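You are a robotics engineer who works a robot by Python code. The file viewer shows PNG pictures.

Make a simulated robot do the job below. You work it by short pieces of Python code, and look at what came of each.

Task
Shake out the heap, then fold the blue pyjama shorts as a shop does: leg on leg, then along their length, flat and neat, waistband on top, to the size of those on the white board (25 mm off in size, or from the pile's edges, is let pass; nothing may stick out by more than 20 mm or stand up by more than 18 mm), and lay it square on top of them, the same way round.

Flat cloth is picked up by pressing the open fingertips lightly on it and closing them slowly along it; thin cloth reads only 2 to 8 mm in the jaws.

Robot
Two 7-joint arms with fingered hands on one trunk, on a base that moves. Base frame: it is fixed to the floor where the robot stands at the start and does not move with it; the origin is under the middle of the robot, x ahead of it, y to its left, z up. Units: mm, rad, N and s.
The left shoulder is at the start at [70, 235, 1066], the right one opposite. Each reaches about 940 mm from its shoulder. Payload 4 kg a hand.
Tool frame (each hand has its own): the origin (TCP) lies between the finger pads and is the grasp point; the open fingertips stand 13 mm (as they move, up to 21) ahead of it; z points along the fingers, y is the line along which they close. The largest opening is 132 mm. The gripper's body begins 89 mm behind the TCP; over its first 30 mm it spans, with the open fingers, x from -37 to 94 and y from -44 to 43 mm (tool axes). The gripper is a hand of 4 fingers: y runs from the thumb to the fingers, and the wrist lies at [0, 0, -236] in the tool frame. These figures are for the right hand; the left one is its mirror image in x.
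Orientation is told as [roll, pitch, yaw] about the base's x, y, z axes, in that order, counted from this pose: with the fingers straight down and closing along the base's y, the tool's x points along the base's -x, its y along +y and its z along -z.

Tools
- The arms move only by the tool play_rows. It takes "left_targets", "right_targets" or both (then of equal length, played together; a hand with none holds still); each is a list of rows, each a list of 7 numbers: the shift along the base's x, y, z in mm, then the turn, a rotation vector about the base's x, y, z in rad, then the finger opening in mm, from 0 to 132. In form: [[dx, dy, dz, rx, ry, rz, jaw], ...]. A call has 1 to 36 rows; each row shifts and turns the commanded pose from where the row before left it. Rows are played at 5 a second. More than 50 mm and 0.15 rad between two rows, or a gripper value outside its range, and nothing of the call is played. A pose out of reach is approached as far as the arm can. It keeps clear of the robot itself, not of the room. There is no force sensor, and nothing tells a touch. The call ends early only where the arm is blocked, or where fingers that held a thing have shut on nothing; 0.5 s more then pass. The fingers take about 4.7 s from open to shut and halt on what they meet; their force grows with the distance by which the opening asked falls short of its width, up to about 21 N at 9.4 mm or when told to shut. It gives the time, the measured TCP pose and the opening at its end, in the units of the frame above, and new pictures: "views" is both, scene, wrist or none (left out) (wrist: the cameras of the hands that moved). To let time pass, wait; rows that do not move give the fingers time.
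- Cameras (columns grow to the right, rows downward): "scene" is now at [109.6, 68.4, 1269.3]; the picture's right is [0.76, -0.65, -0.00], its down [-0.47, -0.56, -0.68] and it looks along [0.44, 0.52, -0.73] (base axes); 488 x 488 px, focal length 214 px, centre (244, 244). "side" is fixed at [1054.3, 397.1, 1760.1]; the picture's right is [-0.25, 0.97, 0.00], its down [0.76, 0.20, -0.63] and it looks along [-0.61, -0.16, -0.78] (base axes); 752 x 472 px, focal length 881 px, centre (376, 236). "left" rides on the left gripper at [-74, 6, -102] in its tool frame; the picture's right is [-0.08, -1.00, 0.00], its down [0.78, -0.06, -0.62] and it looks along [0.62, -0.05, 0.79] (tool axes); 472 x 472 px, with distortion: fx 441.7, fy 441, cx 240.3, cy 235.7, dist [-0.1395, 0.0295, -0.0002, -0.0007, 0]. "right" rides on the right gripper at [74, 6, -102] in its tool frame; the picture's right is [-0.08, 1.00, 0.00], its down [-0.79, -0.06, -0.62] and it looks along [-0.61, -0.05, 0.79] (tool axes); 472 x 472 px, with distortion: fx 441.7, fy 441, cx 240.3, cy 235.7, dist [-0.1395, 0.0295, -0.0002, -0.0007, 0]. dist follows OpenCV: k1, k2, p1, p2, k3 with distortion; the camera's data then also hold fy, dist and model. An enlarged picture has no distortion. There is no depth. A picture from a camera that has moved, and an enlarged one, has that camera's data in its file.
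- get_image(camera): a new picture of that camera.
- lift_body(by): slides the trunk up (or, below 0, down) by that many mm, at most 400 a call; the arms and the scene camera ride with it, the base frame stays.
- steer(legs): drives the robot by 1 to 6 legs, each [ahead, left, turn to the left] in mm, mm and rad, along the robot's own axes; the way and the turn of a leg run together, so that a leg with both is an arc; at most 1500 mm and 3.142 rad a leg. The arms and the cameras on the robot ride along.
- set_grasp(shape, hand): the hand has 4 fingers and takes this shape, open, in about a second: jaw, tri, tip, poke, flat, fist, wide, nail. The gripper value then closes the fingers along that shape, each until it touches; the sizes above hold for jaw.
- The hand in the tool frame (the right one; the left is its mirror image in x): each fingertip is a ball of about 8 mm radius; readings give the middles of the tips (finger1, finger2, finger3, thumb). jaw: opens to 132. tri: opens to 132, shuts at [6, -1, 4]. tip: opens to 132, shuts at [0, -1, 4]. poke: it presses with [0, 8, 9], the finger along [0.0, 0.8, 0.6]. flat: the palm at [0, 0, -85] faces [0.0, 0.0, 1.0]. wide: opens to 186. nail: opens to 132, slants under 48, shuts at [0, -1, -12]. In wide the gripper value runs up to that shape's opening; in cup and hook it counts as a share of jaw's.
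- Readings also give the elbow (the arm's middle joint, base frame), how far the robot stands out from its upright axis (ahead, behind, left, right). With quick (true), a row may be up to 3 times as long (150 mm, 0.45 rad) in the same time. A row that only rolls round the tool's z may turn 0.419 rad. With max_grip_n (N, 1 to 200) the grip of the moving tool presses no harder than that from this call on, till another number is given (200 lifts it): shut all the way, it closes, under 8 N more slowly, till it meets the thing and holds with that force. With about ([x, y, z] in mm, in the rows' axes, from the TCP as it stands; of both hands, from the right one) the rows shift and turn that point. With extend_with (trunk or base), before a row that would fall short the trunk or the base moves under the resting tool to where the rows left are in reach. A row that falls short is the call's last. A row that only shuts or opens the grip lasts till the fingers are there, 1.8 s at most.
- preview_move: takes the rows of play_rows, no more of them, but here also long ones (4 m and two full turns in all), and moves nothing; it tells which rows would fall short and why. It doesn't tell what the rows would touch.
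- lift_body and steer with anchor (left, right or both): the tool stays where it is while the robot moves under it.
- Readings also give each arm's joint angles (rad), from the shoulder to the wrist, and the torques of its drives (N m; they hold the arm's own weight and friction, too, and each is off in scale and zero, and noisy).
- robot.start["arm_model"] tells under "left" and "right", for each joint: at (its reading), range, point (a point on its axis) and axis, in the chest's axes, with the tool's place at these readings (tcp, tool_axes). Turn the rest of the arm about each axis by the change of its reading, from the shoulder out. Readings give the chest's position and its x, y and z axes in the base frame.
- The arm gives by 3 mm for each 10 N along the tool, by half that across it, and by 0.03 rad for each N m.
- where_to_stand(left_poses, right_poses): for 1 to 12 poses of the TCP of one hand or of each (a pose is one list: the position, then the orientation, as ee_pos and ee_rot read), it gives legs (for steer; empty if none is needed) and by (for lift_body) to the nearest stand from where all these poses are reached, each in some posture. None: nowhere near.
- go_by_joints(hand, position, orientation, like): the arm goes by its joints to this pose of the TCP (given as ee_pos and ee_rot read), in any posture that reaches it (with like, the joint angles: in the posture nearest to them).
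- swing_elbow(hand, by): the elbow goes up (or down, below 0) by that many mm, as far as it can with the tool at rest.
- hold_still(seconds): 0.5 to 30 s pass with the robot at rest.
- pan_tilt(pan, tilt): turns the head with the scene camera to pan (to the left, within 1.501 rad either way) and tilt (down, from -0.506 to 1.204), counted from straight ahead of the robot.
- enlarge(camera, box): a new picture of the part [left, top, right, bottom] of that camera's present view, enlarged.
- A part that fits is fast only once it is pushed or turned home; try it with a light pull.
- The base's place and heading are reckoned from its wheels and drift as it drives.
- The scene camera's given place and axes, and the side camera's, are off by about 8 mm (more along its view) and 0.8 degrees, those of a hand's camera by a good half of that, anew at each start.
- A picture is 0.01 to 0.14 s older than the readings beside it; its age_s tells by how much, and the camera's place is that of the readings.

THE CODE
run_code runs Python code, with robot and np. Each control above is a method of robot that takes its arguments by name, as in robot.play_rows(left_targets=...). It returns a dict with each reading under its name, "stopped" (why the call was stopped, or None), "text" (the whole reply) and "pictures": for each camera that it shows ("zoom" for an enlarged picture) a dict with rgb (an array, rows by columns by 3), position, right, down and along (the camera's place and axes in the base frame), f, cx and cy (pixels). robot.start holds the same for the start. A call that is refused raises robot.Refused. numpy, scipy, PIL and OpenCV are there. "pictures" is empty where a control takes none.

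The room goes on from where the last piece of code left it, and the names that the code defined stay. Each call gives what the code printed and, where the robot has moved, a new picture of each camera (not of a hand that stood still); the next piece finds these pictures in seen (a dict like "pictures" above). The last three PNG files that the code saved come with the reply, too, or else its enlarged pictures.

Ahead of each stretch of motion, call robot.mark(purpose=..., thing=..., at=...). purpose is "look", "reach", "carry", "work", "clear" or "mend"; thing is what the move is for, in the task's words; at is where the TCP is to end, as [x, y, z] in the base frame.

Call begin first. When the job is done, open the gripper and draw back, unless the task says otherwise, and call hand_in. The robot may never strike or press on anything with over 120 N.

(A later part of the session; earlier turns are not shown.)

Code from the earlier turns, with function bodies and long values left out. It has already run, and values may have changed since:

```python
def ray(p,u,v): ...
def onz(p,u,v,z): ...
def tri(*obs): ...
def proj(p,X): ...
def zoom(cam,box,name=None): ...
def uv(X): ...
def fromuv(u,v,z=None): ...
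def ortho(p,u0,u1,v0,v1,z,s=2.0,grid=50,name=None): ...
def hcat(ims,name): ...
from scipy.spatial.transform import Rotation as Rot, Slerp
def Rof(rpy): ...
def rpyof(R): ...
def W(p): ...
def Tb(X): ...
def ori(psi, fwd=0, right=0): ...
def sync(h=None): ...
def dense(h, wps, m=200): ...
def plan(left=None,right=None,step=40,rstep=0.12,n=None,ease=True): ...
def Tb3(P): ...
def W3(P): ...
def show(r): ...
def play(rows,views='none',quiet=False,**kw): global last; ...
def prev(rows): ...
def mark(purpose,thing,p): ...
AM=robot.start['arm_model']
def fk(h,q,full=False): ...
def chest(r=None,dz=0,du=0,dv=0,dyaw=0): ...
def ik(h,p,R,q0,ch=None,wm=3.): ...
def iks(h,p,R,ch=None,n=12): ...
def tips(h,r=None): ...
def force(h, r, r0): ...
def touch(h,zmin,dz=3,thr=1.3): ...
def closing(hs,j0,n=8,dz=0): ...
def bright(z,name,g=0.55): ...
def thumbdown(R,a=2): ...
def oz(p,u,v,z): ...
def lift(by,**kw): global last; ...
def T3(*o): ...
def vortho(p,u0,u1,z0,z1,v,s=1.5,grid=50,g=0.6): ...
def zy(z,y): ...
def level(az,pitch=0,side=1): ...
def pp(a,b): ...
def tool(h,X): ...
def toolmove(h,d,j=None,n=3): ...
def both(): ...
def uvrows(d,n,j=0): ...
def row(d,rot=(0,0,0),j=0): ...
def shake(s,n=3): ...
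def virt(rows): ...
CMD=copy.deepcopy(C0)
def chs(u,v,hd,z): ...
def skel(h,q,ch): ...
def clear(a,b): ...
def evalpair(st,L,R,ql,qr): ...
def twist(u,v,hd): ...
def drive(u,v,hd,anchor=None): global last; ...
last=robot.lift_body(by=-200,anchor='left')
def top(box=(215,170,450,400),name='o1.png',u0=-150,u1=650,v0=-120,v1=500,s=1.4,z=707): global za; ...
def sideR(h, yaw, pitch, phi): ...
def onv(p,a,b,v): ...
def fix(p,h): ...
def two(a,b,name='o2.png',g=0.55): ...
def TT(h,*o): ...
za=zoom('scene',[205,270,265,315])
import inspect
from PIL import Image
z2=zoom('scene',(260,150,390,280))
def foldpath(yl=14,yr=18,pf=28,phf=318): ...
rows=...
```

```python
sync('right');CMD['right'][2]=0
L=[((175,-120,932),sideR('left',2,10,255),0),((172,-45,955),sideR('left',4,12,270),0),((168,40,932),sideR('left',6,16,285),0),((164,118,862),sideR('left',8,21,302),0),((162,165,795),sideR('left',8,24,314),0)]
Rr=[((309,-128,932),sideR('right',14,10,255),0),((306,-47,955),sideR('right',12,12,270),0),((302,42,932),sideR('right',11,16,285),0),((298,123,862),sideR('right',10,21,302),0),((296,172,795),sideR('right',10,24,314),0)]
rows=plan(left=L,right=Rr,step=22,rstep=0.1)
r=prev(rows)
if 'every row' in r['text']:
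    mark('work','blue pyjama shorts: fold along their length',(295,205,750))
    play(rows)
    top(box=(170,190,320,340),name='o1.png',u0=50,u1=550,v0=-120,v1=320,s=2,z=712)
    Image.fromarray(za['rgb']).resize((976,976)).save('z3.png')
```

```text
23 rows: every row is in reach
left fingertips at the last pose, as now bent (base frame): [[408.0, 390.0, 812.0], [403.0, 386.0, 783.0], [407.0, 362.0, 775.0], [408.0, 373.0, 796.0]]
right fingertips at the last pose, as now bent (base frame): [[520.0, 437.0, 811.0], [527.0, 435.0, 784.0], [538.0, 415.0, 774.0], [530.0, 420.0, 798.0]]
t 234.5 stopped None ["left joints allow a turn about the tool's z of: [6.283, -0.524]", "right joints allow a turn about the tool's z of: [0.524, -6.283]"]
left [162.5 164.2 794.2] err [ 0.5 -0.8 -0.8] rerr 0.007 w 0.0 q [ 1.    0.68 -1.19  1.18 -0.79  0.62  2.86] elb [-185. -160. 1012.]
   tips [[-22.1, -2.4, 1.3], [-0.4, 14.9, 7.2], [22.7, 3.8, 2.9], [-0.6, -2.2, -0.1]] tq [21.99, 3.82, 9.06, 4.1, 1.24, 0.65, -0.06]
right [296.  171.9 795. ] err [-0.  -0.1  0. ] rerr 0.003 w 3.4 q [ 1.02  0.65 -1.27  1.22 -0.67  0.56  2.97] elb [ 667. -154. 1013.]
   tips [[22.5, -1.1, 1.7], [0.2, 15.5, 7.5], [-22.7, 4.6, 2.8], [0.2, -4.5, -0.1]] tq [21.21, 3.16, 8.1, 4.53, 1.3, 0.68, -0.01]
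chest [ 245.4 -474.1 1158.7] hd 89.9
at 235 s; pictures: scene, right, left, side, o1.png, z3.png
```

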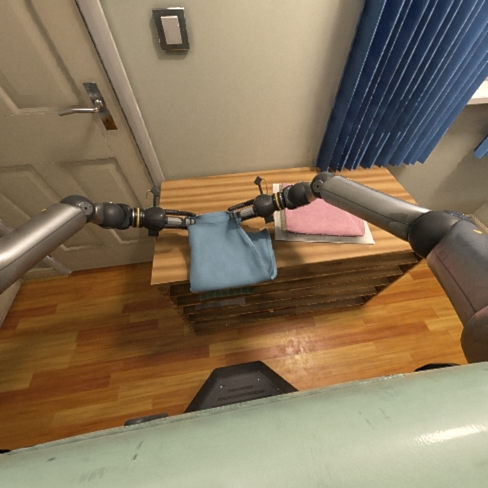

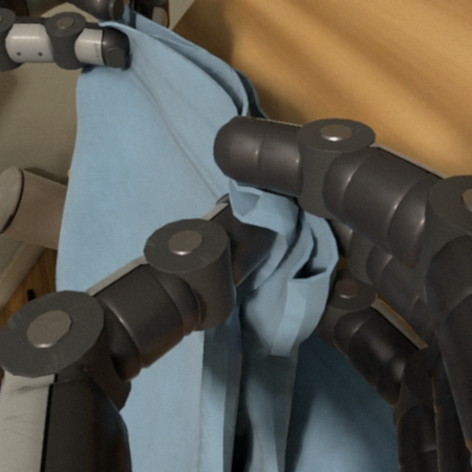

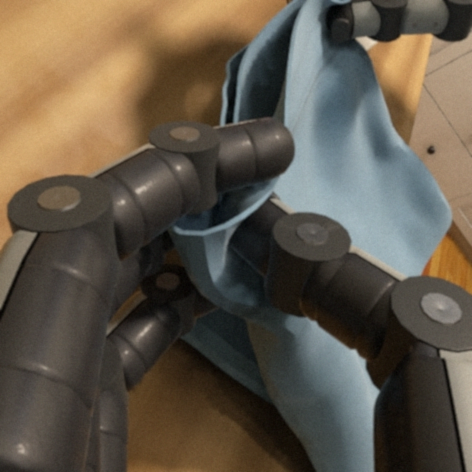

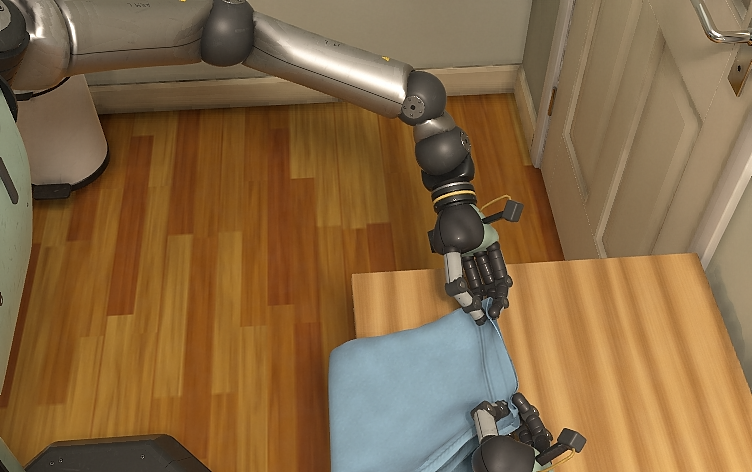

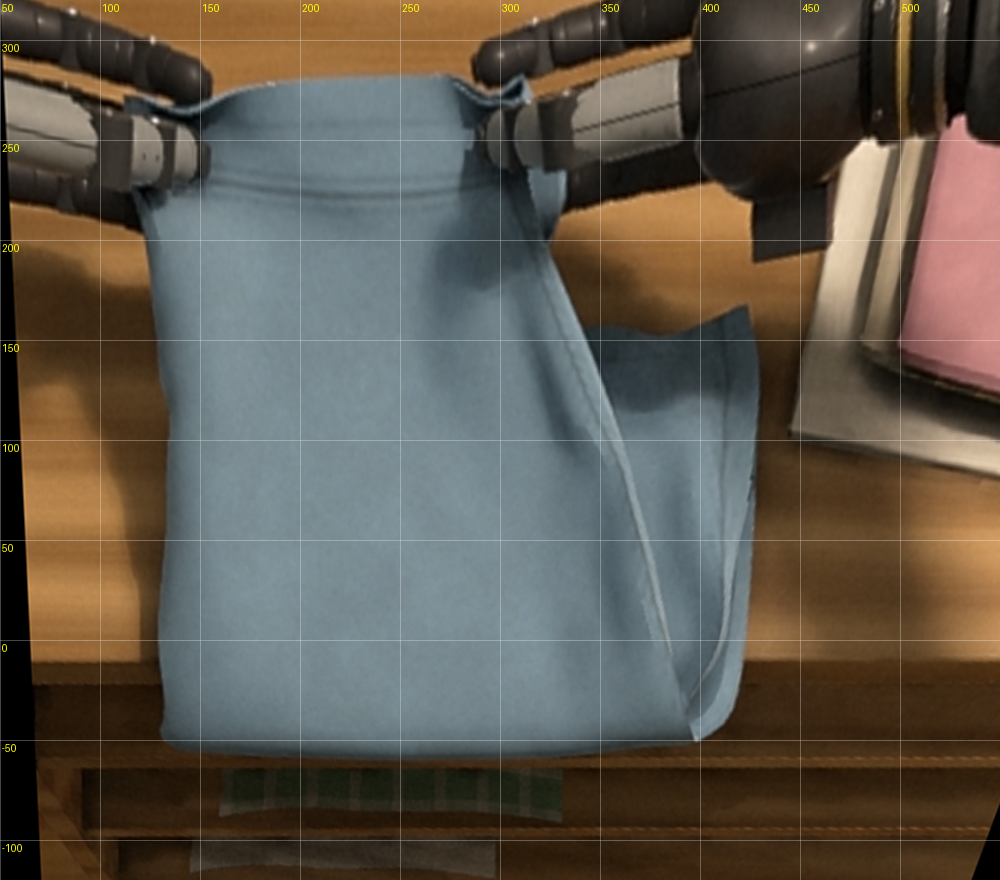

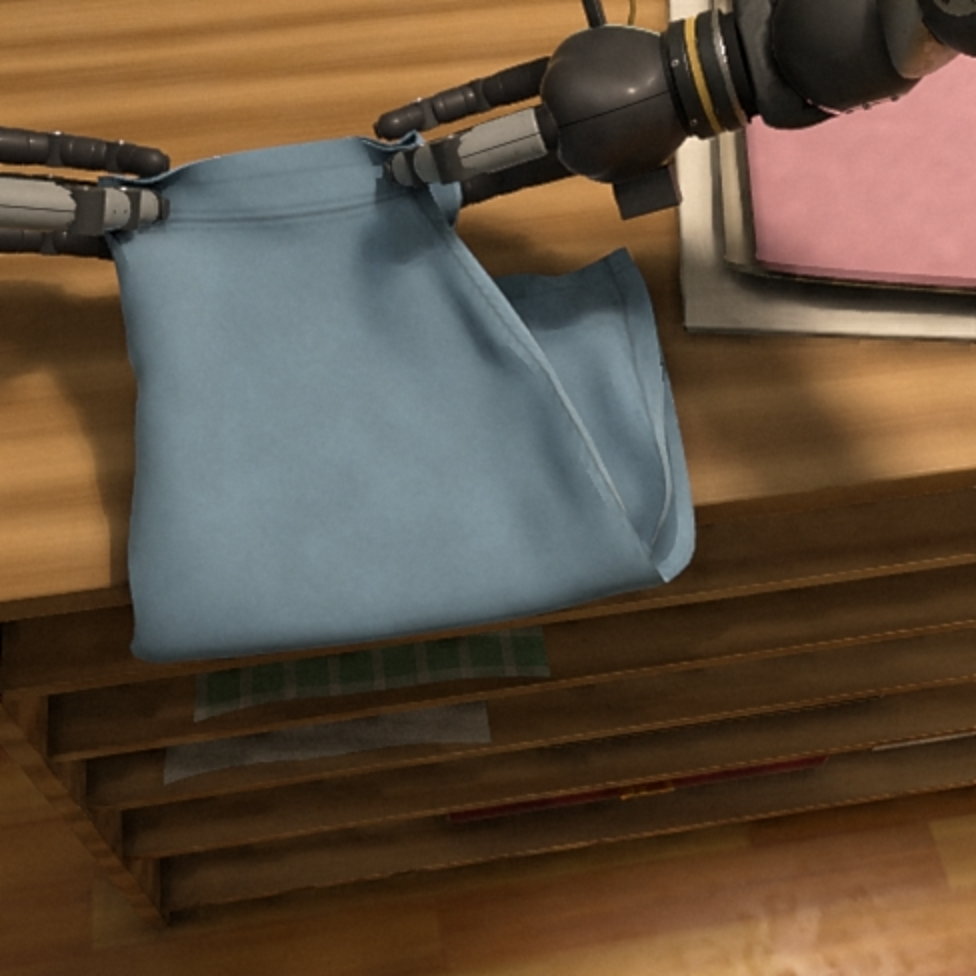

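```python
rows=plan(left=[((162,193,750),sideR('left',10,28,316),0)],right=[((296,198,750),sideR('right',12,28,316),0)],step=14,rstep=0.1)
r=prev(rows)
if 'every row' in r['text']:
    play(rows)
    top(box=(170,190,320,340),name='o1.png',u0=50,u1=550,v0=-120,v1=320,s=2,z=715)
    Image.fromarray(za['rgb']).resize((976,976)).save('z3.png')
```

```text
6 rows: every row is in reach
left fingertips at the last pose, as now bent (base frame): [[399.0, 417.0, 766.0], [393.0, 412.0, 738.0], [397.0, 387.0, 730.0], [399.0, 400.0, 751.0]]
right fingertips at the last pose, as now bent (base frame): [[511.0, 462.0, 765.0], [519.0, 460.0, 738.0], [530.0, 439.0, 730.0], [521.0, 446.0, 752.0]]
t 236.4 stopped None ["left joints allow a turn about the tool's z of: [6.283, -0.873]", "right joints allow a turn about the tool's z of: [0.873, -6.283]"]
left [162.4 193.4 749.2] err [ 0.4  0.4 -0.8] rerr 0.005 w 0.0 q [ 1.01  0.54 -1.18  0.92 -0.89  0.58  2.72] elb [-142. -137. 1002.]
   tips [[-22.1, -2.4, 1.3], [-0.4, 14.9, 7.2], [22.7, 3.8, 2.9], [-0.6, -2.2, -0.1]] tq [22.95, 3.71, 8.67, 3.86, 1.11, 0.56, -0.05]
right [296.1 197.7 749.5] err [ 0.1 -0.3 -0.5] rerr 0.005 w 3.4 q [ 0.99  0.5  -1.16  0.97 -0.83  0.5   2.78] elb [ 624. -137.  994.]
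   tips [[22.5, -1.1, 1.7], [0.2, 15.5, 7.5], [-22.7, 4.2, 2.8], [0.2, -4.5, -0.1]] tq [22.77, 1.85, 6.81, 4.09, 0.89, 0.74, 0.04]
chest [ 245.5 -473.9 1158.6] hd 89.9
at 236 s; pictures: scene, right, left, side, o1.png, z3.png
```

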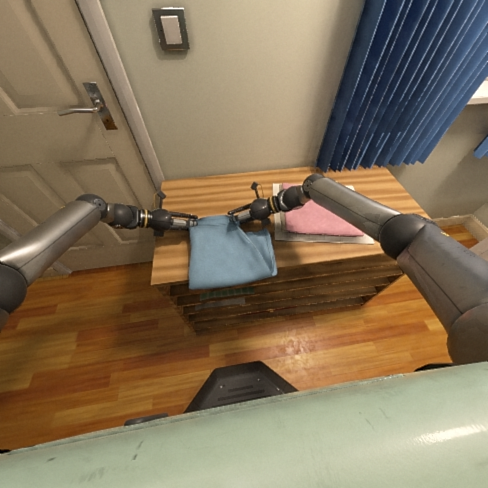

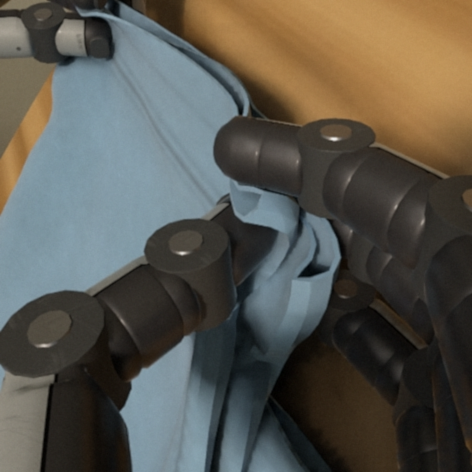

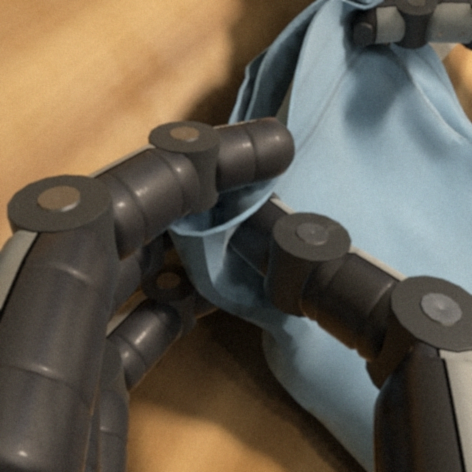

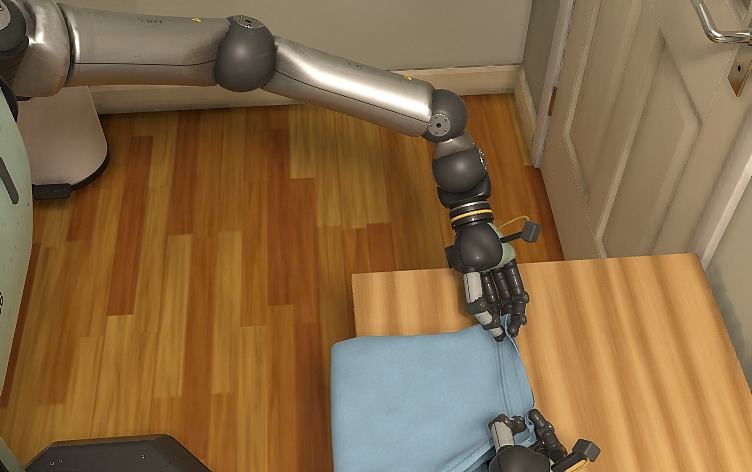

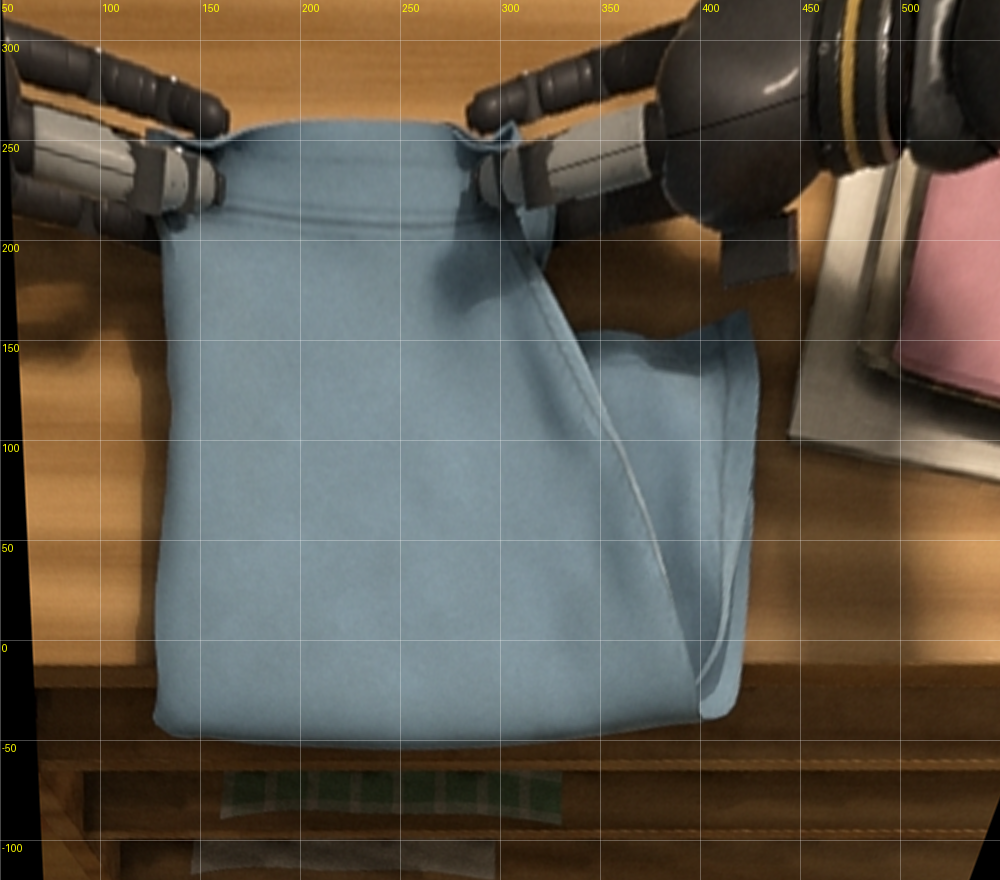

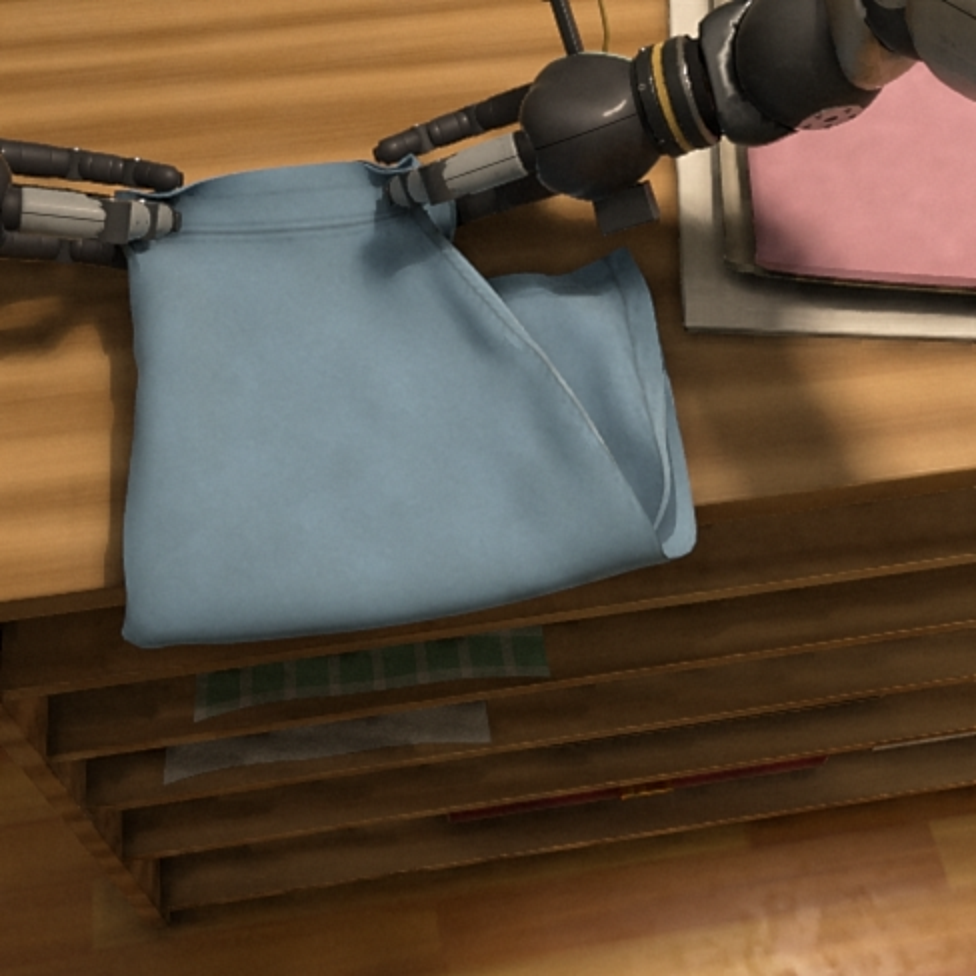

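```python
mark('clear','blue pyjama shorts: let go of the waistband',(365,205,775))
play({'left':np.array([row((0,0,0),j=24)]),'right':np.array([row((0,0,0),j=24)])},quiet=True)
rows=plan(left=[((125,199,752),sideR('left',10,28,316),34),((90,198,772),sideR('left',12,30,312),44)],right=[((333,204,752),sideR('right',12,28,316),34),((368,203,780),sideR('right',14,32,312),44)],step=14,rstep=0.1)
r=prev(rows)
play(rows)
top(box=(170,190,320,340),name='o1.png',u0=50,u1=550,v0=-120,v1=320,s=2,z=715)
Image.fromarray(za['rgb']).resize((976,976)).save('z3.png')
```

```text
8 rows: every row is in reach
left fingertips at the last pose, as now bent (base frame): [[319.0, 412.0, 776.0], [318.0, 396.0, 759.0], [317.0, 380.0, 743.0], [345.0, 372.0, 781.0]]
right fingertips at the last pose, as now bent (base frame): [[577.0, 505.0, 784.0], [588.0, 494.0, 768.0], [599.0, 482.0, 752.0], [580.0, 458.0, 788.0]]
t 240.4 stopped None ["left joints allow a turn about the tool's z of: [6.283, -0.873]", "right joints allow a turn about the tool's z of: [0.698, -6.283]"]
left [ 90.8 197.3 771.2] err [ 0.8 -0.7 -0.8] rerr 0.004 w 43.4 q [ 1.05  0.65 -1.19  0.94 -0.95  0.62  2.62] elb [-178. -147. 1024.]
   tips [[-22.7, 30.1, 4.4], [-0.2, 29.2, 5.4], [23.3, 29.6, 5.1], [0.7, -31.2, 3.6]] tq [22.89, 3.0, 8.04, 3.09, 0.74, 0.82, -0.16]
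right [367.6 201.6 780.1] err [-0.4 -1.4  0.1] rerr 0.004 w 42.7 q [ 1.04  0.64 -1.16  1.06 -0.91  0.49  2.71] elb [ 667. -148. 1021.]
   tips [[23.0, 30.0, 5.0], [-0.6, 30.0, 5.7], [-22.2, 30.0, 5.1], [0.5, -30.9, 3.8]] tq [21.1, 3.26, 7.7, 4.17, 0.95, 0.79, -0.03]
chest [ 245.5 -473.9 1158.6] hd 89.9
at 240 s; pictures: scene, right, left, side, o1.png, z3.png
```

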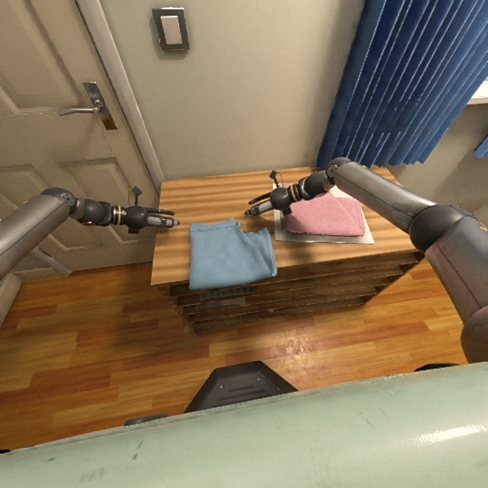

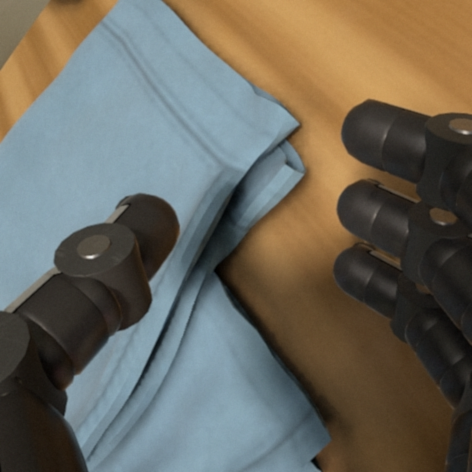

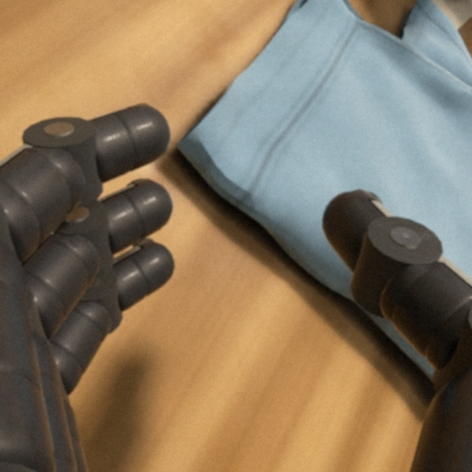

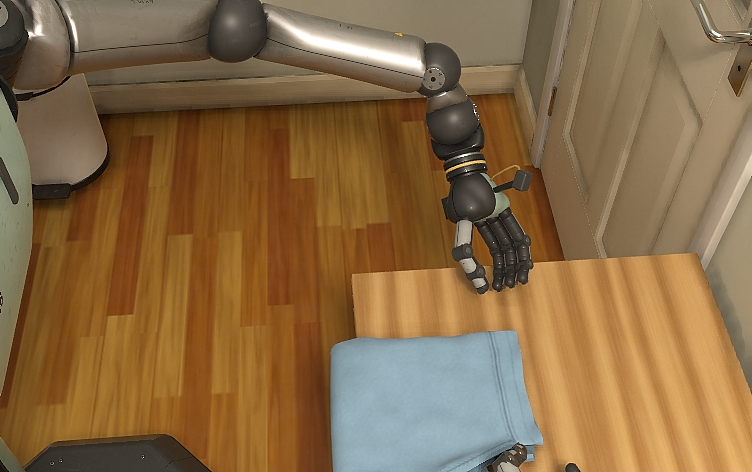

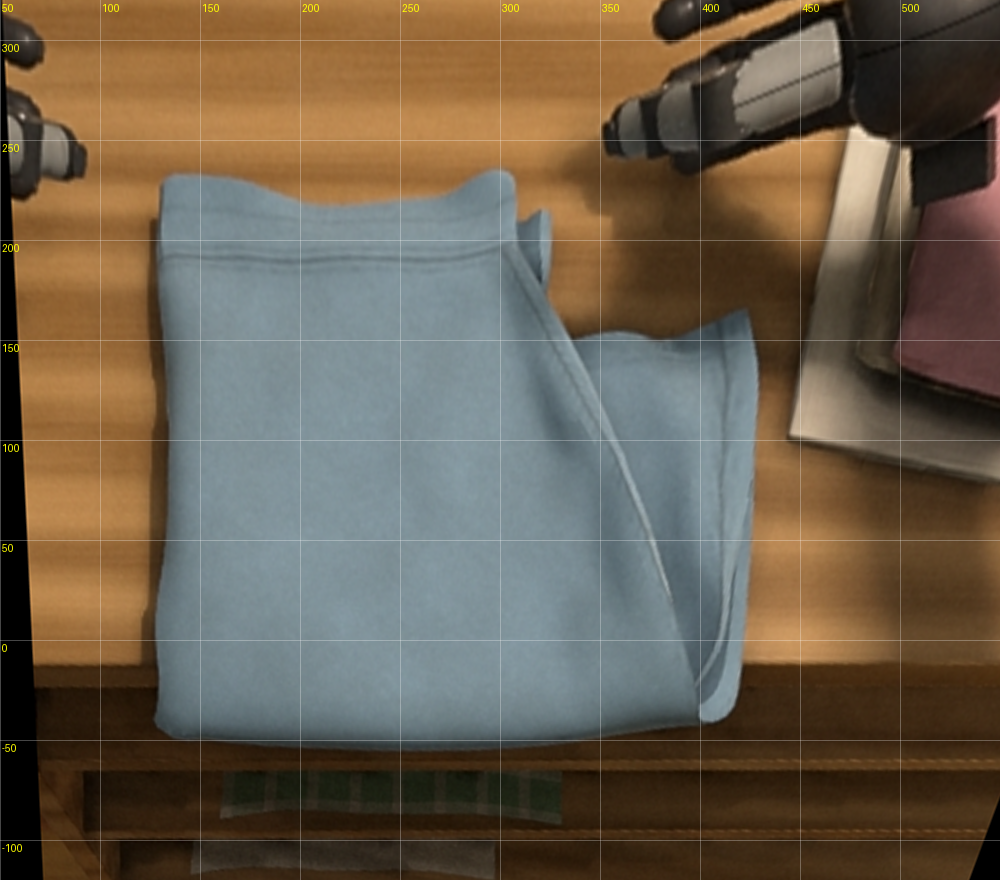

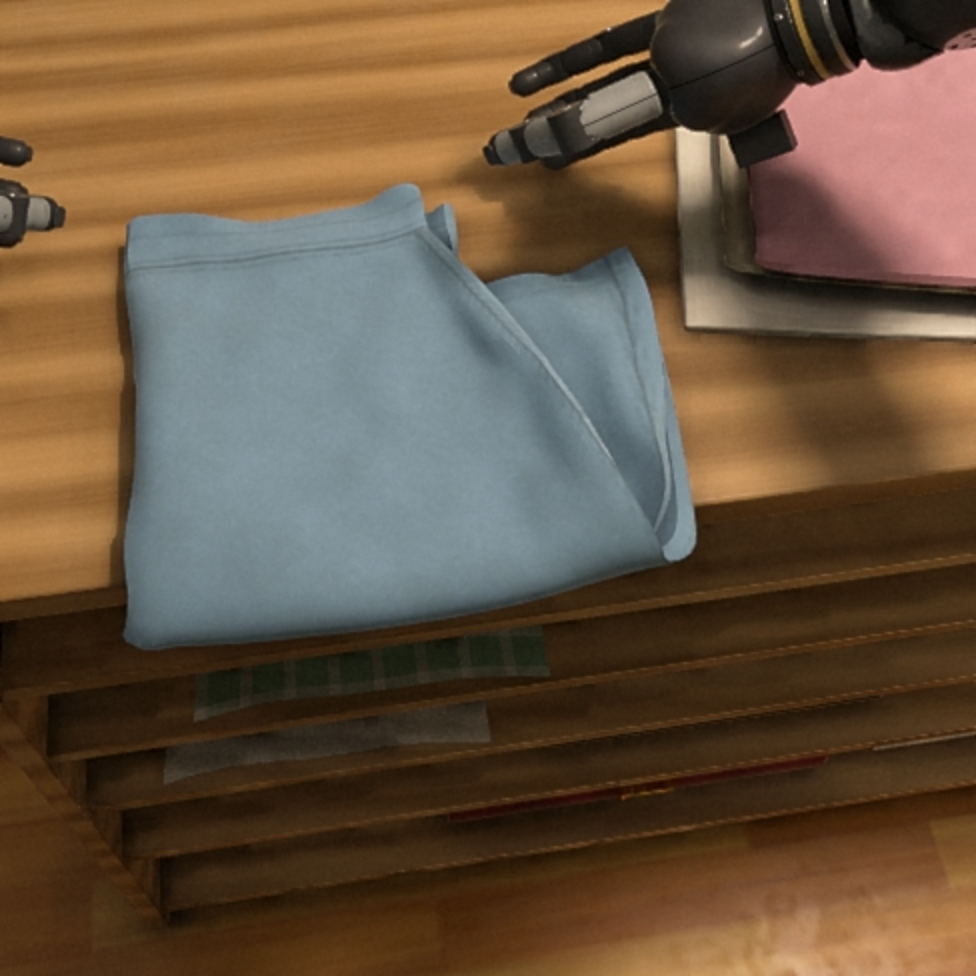

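```python
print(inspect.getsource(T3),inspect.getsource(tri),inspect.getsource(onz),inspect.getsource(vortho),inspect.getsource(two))
zs=zoom('side',(310,300,560,472),'zs.png');print(zs['rgb'].shape)
ortho(zs,80,360,-100,300,715,s=2.5).save('o2.png')
zc=zoom('scene',(180,205,285,300));ortho(zc,80,460,-100,300,715,s=2.5).save('o1.png')
```

```text
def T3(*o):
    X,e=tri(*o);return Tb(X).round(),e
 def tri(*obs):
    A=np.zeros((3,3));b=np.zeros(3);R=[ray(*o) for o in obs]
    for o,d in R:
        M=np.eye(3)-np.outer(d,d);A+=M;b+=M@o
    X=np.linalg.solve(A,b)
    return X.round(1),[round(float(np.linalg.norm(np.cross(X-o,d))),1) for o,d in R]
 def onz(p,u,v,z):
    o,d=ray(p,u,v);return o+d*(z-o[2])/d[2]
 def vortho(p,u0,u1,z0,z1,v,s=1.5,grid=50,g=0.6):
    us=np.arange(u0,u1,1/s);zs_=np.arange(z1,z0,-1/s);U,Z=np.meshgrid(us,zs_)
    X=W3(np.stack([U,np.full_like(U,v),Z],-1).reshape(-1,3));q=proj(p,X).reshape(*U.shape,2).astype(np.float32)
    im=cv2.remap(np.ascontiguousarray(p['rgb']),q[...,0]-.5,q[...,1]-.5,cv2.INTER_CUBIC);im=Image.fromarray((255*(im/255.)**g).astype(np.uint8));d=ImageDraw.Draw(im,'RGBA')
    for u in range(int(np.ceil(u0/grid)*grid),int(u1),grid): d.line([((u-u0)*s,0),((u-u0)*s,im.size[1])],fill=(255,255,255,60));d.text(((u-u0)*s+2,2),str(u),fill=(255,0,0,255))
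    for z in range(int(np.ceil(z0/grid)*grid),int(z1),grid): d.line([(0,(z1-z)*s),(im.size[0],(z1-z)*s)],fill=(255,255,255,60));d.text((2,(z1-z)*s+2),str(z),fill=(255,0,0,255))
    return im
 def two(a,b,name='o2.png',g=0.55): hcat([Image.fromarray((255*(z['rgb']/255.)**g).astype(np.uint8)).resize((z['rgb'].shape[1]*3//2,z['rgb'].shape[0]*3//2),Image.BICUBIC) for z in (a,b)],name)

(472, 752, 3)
at 240 s; pictures: zs.png, o2.png, o1.png
```

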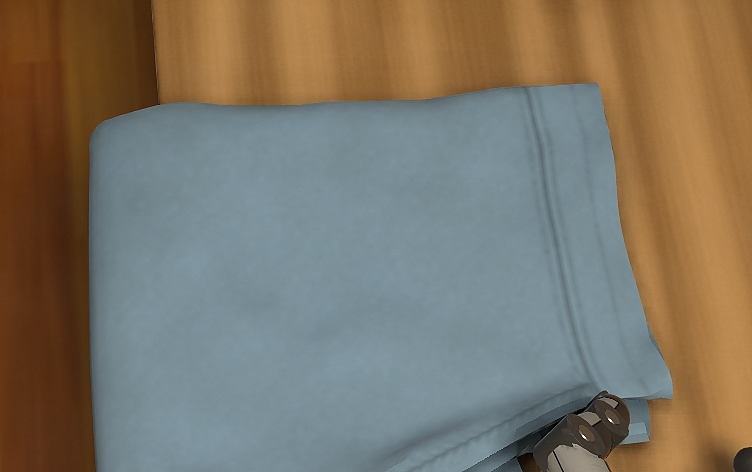

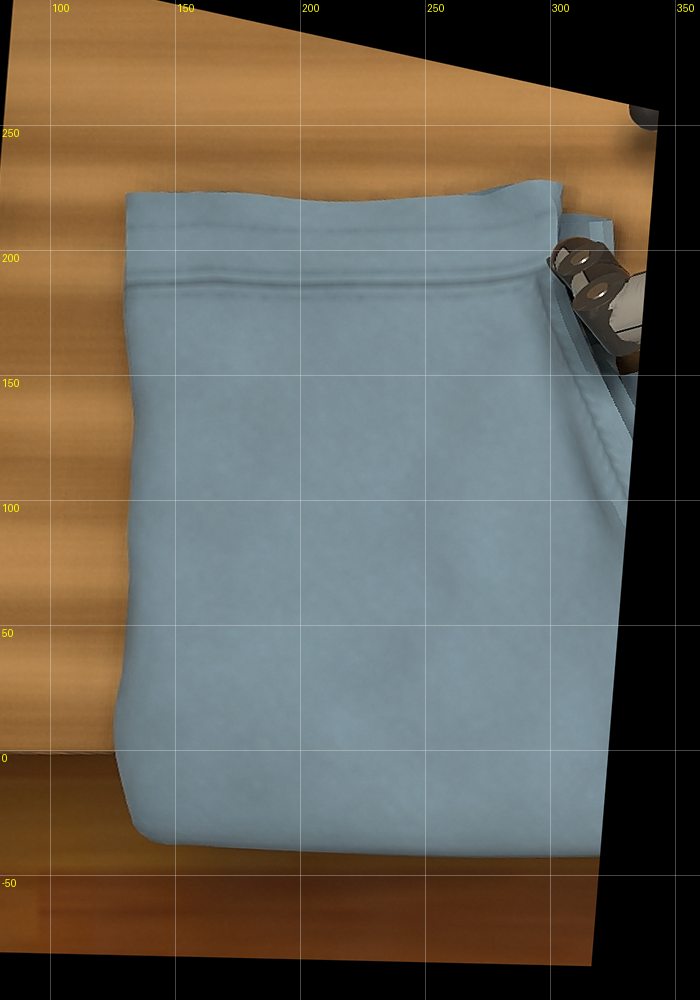

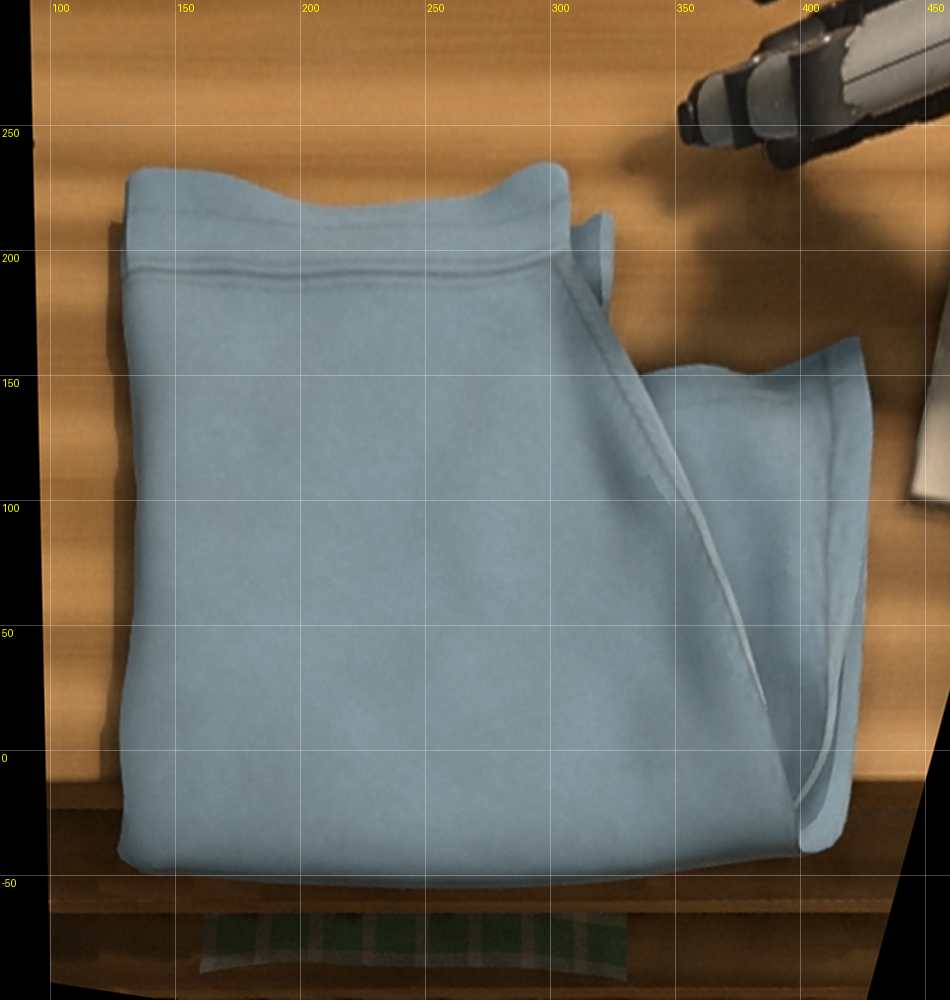

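```python
print(np.round(AM['left']['range'],2))
def slerpR(Ra,Rb,t): return Slerp([0,1],Rot.from_matrix([Ra,Rb]))(t).as_matrix()
G=ori(180,70)
def reachpath():
    Rl,Rr_=CMD['left'][1],CMD['right'][1]
    L=[((85,130,815),slerpR(Rl,G,0.25),55),((115,-10,820),slerpR(Rl,G,0.65),68),((152,-95,765),slerpR(Rl,G,0.95),76),((158,-100,728),G,76)]
    R_=[((385,135,820),slerpR(Rr_,G,0.25),55),((388,-10,822),slerpR(Rr_,G,0.65),68),((376,-95,765),slerpR(Rr_,G,0.95),76),((373,-100,728),G,76)]
    return plan(left=L,right=R_,step=36,rstep=0.13)
rows=reachpath();r=prev(rows)
# simulate
ql=np.array(last['left_joint angles']);qr=np.array(last['right_joint angles'])
for p,f in [((-100,728),70),((-24,714),70),((60,830),50),((160,940),35),((250,1020),25),((300,1030),25)]:
    a=ik('left',(158,*p),ori(180,f),ql);b=ik('right',(373,*p),ori(180,f),qr);ql=a[0];qr=b[0]
    print(p,f,a[0].round(2),round(a[1],1),a[3].round(),b[0].round(2),round(b[1],1),b[3].round())
```

```text
[[-1.15  2.97]
 [-0.4   2.57]
 [-2.57  2.57]
 [ 0.03  2.51]
 [-1.47  1.47]
 [-2.01  2.01]
 [-3.    3.  ]]
17 rows: every row is in reach
left fingertips at the last pose, as now bent (base frame): [[469.0, 110.0, 698.0], [491.0, 118.0, 698.0], [512.0, 125.0, 698.0], [484.0, 136.0, 756.0]]
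right fingertips at the last pose, as now bent (base frame): [[715.0, 194.0, 698.0], [693.0, 188.0, 698.0], [672.0, 179.0, 698.0], [687.0, 205.0, 756.0]]
(-100, 728) 70 [-0.66  0.18 -0.74  2.14  0.75 -0.1   2.94] 0.0 [ -30. -602.  873.] [-0.71  0.24 -0.64  2.18  0.68 -0.12  3.  ] 0.1 [ 548. -611.  883.]
(-24, 714) 70 [-0.54  0.02 -0.55  2.02  0.56 -0.19  2.93] 0.0 [  19. -564.  848.] [-0.59  0.03 -0.42  2.07  0.43 -0.21  2.97] 0.0 [ 480. -579.  854.]
(60, 830) 50 [-0.02 -0.28 -0.56  2.17  1.35 -0.95  2.02] 0.2 [ 125. -388.  830.] [-0.02 -0.22 -0.49  2.22  1.32 -1.04  2.02] 0.2 [ 391. -387.  823.]
(160, 940) 35 [ 0.49 -0.4  -0.27  1.77  1.47 -1.16  1.84] 84.5 [ 155. -231.  894.] [ 0.49 -0.4  -0.18  1.81  1.47 -1.16  1.74] 85.0 [ 342. -230.  893.]
(250, 1020) 25 [ 1.07 -0.03 -0.51  1.34  0.68 -2.01  2.95] 0.2 [  38.  -90. 1015.] [ 1.03 -0.   -0.42  1.4   0.56 -2.01  2.98] 0.2 [ 470.  -95. 1003.]
(300, 1030) 25 [ 1.25 -0.15 -0.47  0.93  1.02 -1.86  2.58] 0.0 [  77.  -74. 1079.] [ 1.23 -0.08 -0.46  0.99  0.99 -1.89  2.56] 0.1 [ 441.  -73. 1069.]
at 240 s; pictures: scene, side
```

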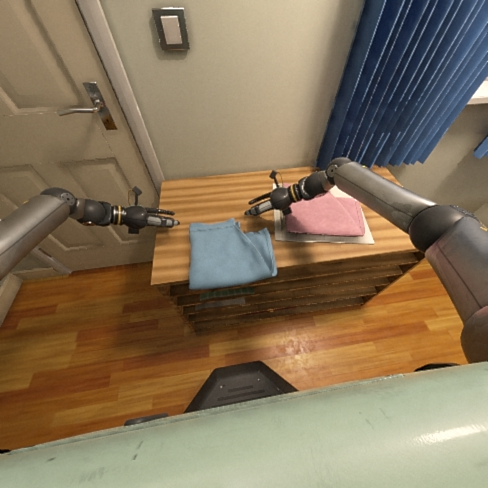

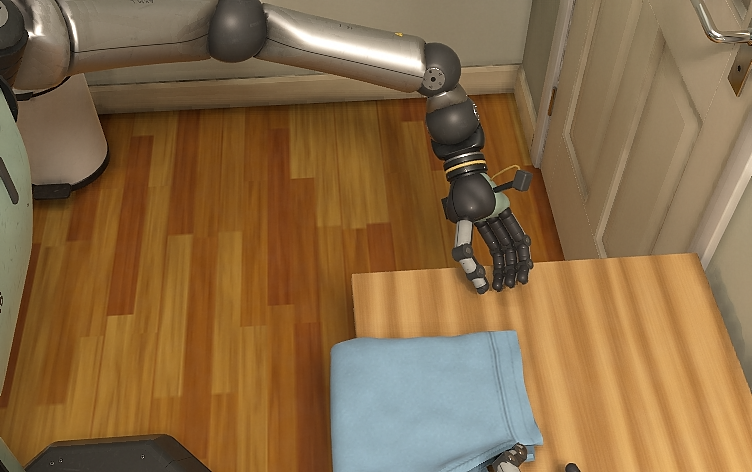

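```python
def cornR(h,al,be,ga=0,yaw=0):
    # fingers on top, thumb beneath; toe-in al, pitch be; then tipped down about the fold line by ga; the whole turned by yaw
    s=1 if h=='left' else -1;a,b=np.radians([al,be])
    z=np.array([s*np.sin(a)*np.cos(b),np.cos(a)*np.cos(b),-np.sin(b)]);y=np.array([0,0,1.])
    M=Rot.from_euler('z',yaw,degrees=True).as_matrix()@Rot.from_euler('x',-ga,degrees=True).as_matrix()
    y=y-z*(y@z);y/=np.linalg.norm(y)
    return zy(M@z,M@y)
for al in (25,40):
    ql=np.array(last['left_joint angles']);qr=np.array(last['right_joint angles'])
    print('al',al)
    for p,g in [((-90,728),0),((-24,714),0),((60,830),20),((160,940),35),((250,1020),45),((300,1030),45)]:
        a=ik('left',(158,*p),cornR('left',al,20,g),ql);b=ik('right',(373,*p),cornR('right',al,20,g),qr);ql=a[0];qr=b[0]
        print(p,g,a[0].round(2),round(a[1],1),a[3].round(),b[0].round(2),round(b[1],1),b[3].round())
    for g in (0,45):
        print('cam',Tb(W((158,0,800))+cornR('left',al,20,g)@np.array([-94,6,-102])).round(),Tb(W((373,0,800))+cornR('right',al,20,g)@np.array([94,6,-102])).round())
```

```text
al 25
(-90, 728) 0 [-0.2   0.83 -1.14  2.19  0.76 -0.28  0.26] 0.0 [-226. -444.  907.] [-0.19  0.96 -1.15  2.21  0.76 -0.24  0.36] 0.0 [ 750. -438.  936.]
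(-24, 714) 0 [-0.05  0.79 -1.09  2.07  0.62 -0.34  0.4 ] 0.0 [-216. -406.  895.] [-0.04  0.9  -1.1   2.08  0.61 -0.3   0.5 ] 0.0 [ 738. -404.  921.]
(60, 830) 20 [ 0.38  0.8  -0.68  2.24 -0.69 -0.87  1.51] 0.0 [-222. -289.  929.] [ 0.34  0.9  -0.62  2.25 -0.68 -0.77  1.51] 0.0 [ 743. -308.  949.]
(160, 940) 35 [ 1.59  0.78 -1.51  1.88 -0.99 -0.24  2.31] 0.0 [-211. -138. 1165.] [ 1.58  0.87 -1.5   1.88 -0.98 -0.19  2.25] 0.0 [ 728. -159. 1163.]
(250, 1020) 45 [ 1.88  0.5  -1.73  1.27 -1.06  0.27  2.23] 0.0 [-125. -100. 1253.] [ 1.9   0.55 -1.75  1.28 -1.06  0.3   2.18] 0.0 [ 640. -111. 1253.]
(300, 1030) 45 [ 1.89  0.33 -1.79  0.92 -1.07  0.41  2.09] 0.0 [ -70.  -82. 1257.] [ 1.9   0.38 -1.81  0.93 -1.07  0.44  2.05] 0.0 [ 584.  -89. 1258.]
cam [ 204. -125.  841.] [ 327. -125.  841.]
cam [204. -60. 917.] [327. -60. 917.]
al 40
(-90, 728) 0 [-0.03  1.04 -1.2   2.18  0.5  -0.17  0.47] 0.0 [-272. -400.  957.] [-0.03  1.14 -1.2   2.18  0.5  -0.1   0.55] 0.0 [ 786. -402.  985.]
(-24, 714) 0 [ 0.06  0.95 -1.08  2.04  0.32 -0.17  0.59] 0.0 [-255. -378.  937.] [ 0.06  1.05 -1.08  2.04  0.33 -0.1   0.65] 0.0 [ 769. -382.  961.]
(60, 830) 20 [ 0.44  0.93 -0.72  2.15 -0.65 -0.44  1.43] 0.0 [-255. -291.  967.] [ 0.39  1.02 -0.67  2.14 -0.63 -0.34  1.42] 0.0 [ 769. -310.  984.]
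(160, 940) 35 [ 1.43  0.87 -1.36  1.79 -0.88  0.    2.  ] 0.0 [-233. -160. 1130.] [ 1.43  0.94 -1.37  1.78 -0.88  0.07  1.95] 0.0 [ 745. -179. 1132.]
(250, 1020) 45 [ 1.79  0.56 -1.65  1.19 -0.98  0.47  2.02] 0.0 [-145. -102. 1224.] [ 1.81  0.61 -1.69  1.18 -0.99  0.52  1.97] 0.0 [ 656. -112. 1227.]
(300, 1030) 45 [ 1.83  0.36 -1.78  0.81 -0.98  0.67  1.91] 0.0 [ -81.  -79. 1237.] [ 1.84  0.39 -1.83  0.79 -0.98  0.73  1.86] 0.0 [ 589.  -85. 1239.]
cam [ 170. -132.  841.] [ 361. -132.  841.]
cam [170. -65. 922.] [361. -65. 922.]
at 240 s; pictures: none, as the robot has not moved
```

```python
GL,GR=cornR('left',28,20),cornR('right',28,20)
Rl,Rr_=CMD['left'][1],CMD['right'][1]
L=[((78,130,812),slerpR(Rl,GL,0.28),55),((88,-5,812),slerpR(Rl,GL,0.7),68),((112,-88,765),slerpR(Rl,GL,0.96),76),((126,-92,728),GL,76)]
R_=[((400,135,820),slerpR(Rr_,GR,0.28),55),((425,-5,818),slerpR(Rr_,GR,0.7),68),((418,-88,768),slerpR(Rr_,GR,0.96),76),((405,-92,728),GR,76)]
rows=plan(left=L,right=R_,step=36,rstep=0.135);r=prev(rows)
if 'every row' in r['text']:
    mark('reach','blue pyjama shorts: both ends of the fold',(373,-24,714))
    play(rows)
    top(box=(170,190,320,340),name='o1.png',u0=50,u1=550,v0=-120,v1=320,s=2,z=715)
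```

```text
17 rows: every row is in reach
left fingertips at the last pose, as now bent (base frame): [[481.0, 131.0, 754.0], [458.0, 135.0, 754.0], [436.0, 138.0, 754.0], [455.0, 113.0, 697.0]]
right fingertips at the last pose, as now bent (base frame): [[693.0, 204.0, 754.0], [708.0, 221.0, 754.0], [724.0, 237.0, 754.0], [724.0, 205.0, 697.0]]
t 245.0 stopped None ["left joints allow a turn about the tool's z of: [3.491, -2.618]", "right joints allow a turn about the tool's z of: [2.443, -3.491]"]
left [127.3 -92.4 728.3] err [ 1.3 -0.4  0.3] rerr 0.008 w 75.1 q [ 0.09  1.02 -1.48  2.2   0.87 -0.27  0.42] elb [-269. -385.  951.]
   tips [[-23.2, 44.6, 5.4], [-0.3, 45.6, 5.1], [23.0, 46.4, 4.6], [-0.5, -47.2, 3.9]] tq [4.15, 6.72, 3.78, 8.44, 0.8, 0.79, -0.05]
right [405.3 -92.5 728.3] err [ 0.3 -0.5  0.3] rerr 0.007 w 75.4 q [ 0.13  1.13 -1.53  2.2   0.87 -0.21  0.52] elb [ 782. -385.  984.]
   tips [[23.0, 45.6, 5.4], [-0.4, 45.8, 5.2], [-23.3, 46.3, 5.2], [-0.4, -47.5, 4.1]] tq [3.98, 9.77, 2.52, 8.25, 0.91, 0.81, 0.1]
chest [ 245.9 -477.4 1158.2] hd 89.9
at 245 s; pictures: scene, right, left, side, o1.png
```

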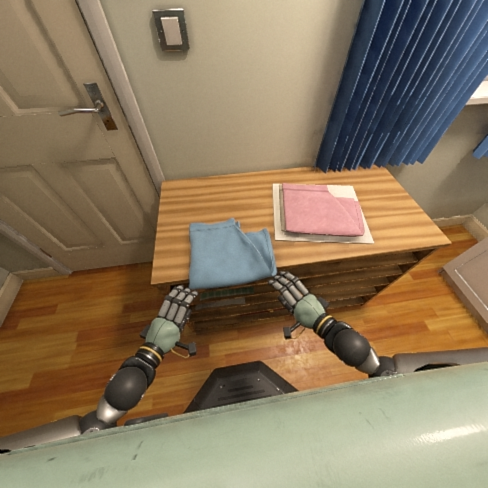

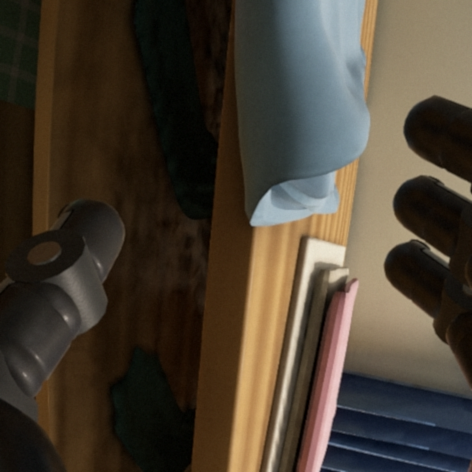

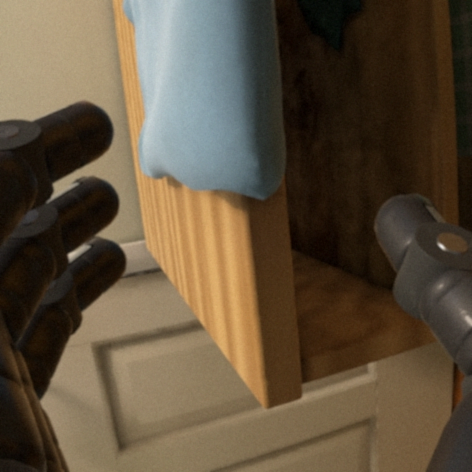

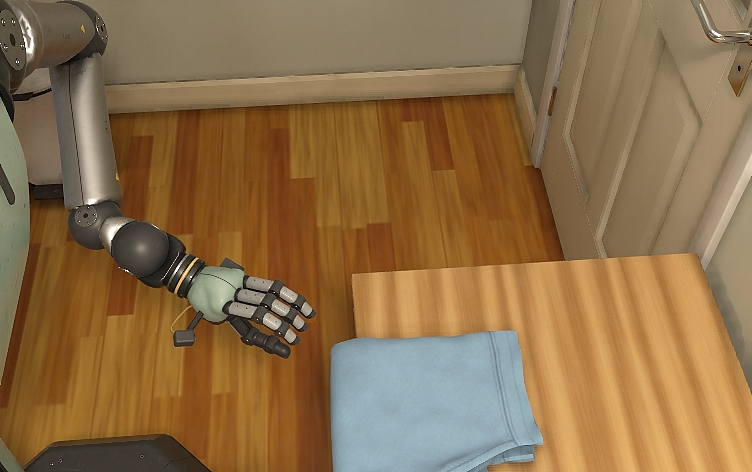

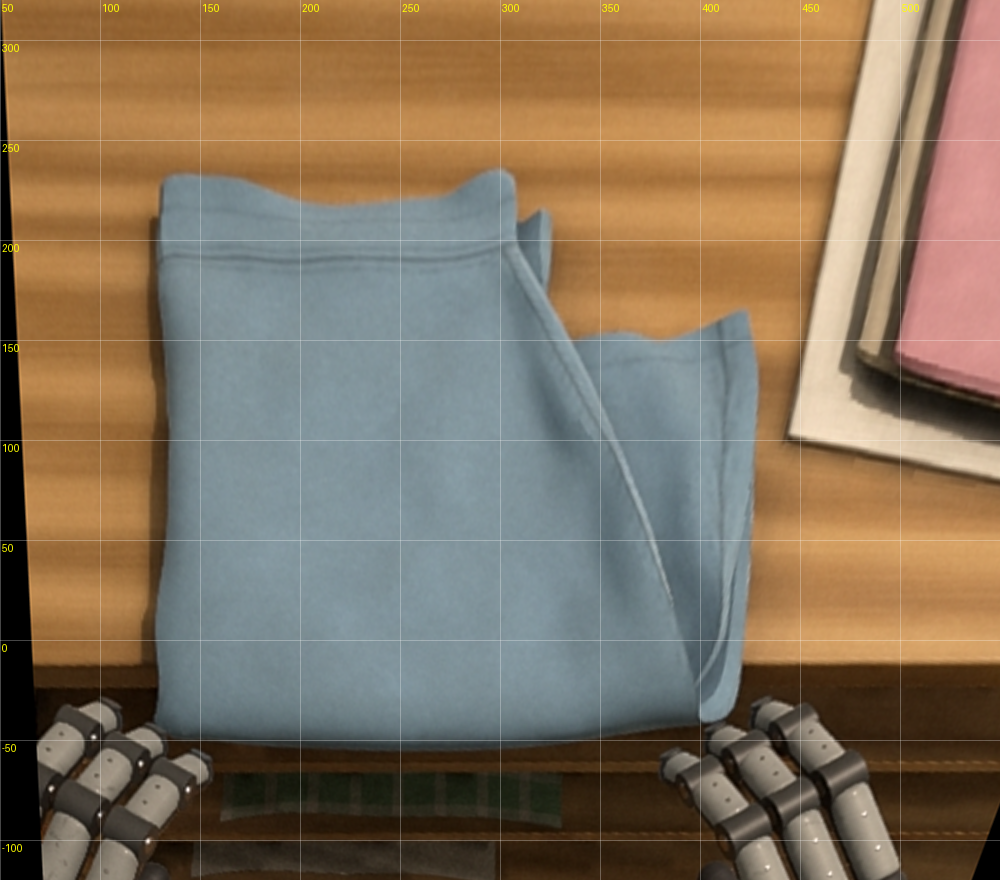

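```python
pl=fix(seen['left'],'left');pr=fix(seen['right'],'right');ps=seen['scene']
print(Tb(pl['position']).round(),Tb(pr['position']).round())
a=vortho(pl,60,230,650,790,-28,s=3.5,grid=25);b=vortho(pr,300,470,650,790,-28,s=3.5,grid=25)
hcat([a,b],'o1.png')
zr=zoom('right',(220,150,400,330));zl=zoom('left',(110,100,330,320))
two(zl,zr,'o2.png',g=0.7)
print('rim top-left corner on z703',Tb(onz(pl,268,407,703)).round(),' on v=-6',Tb(onv(pl,268,407,-6)).round(),Tb(onv(pl,301,398,-6)).round())
print('rim at cloth',Tb(onv(pl,247,205,-6)).round(),Tb(onz(pl,247,205,703)).round())
zc=zoom('scene',(265,195,325,255),'o3.png')
```

```text
[ 149. -209.  770.] [ 383. -211.  764.]
rim top-left corner on z703 [ 23. -30. 703.]  on v=-6 [-340.  -65.  694.] [-341.  -65.  673.]
rim at cloth [-232. -102.  695.] [123. -28. 703.]
at 245 s; pictures: o1.png, o2.png, o3.png
```

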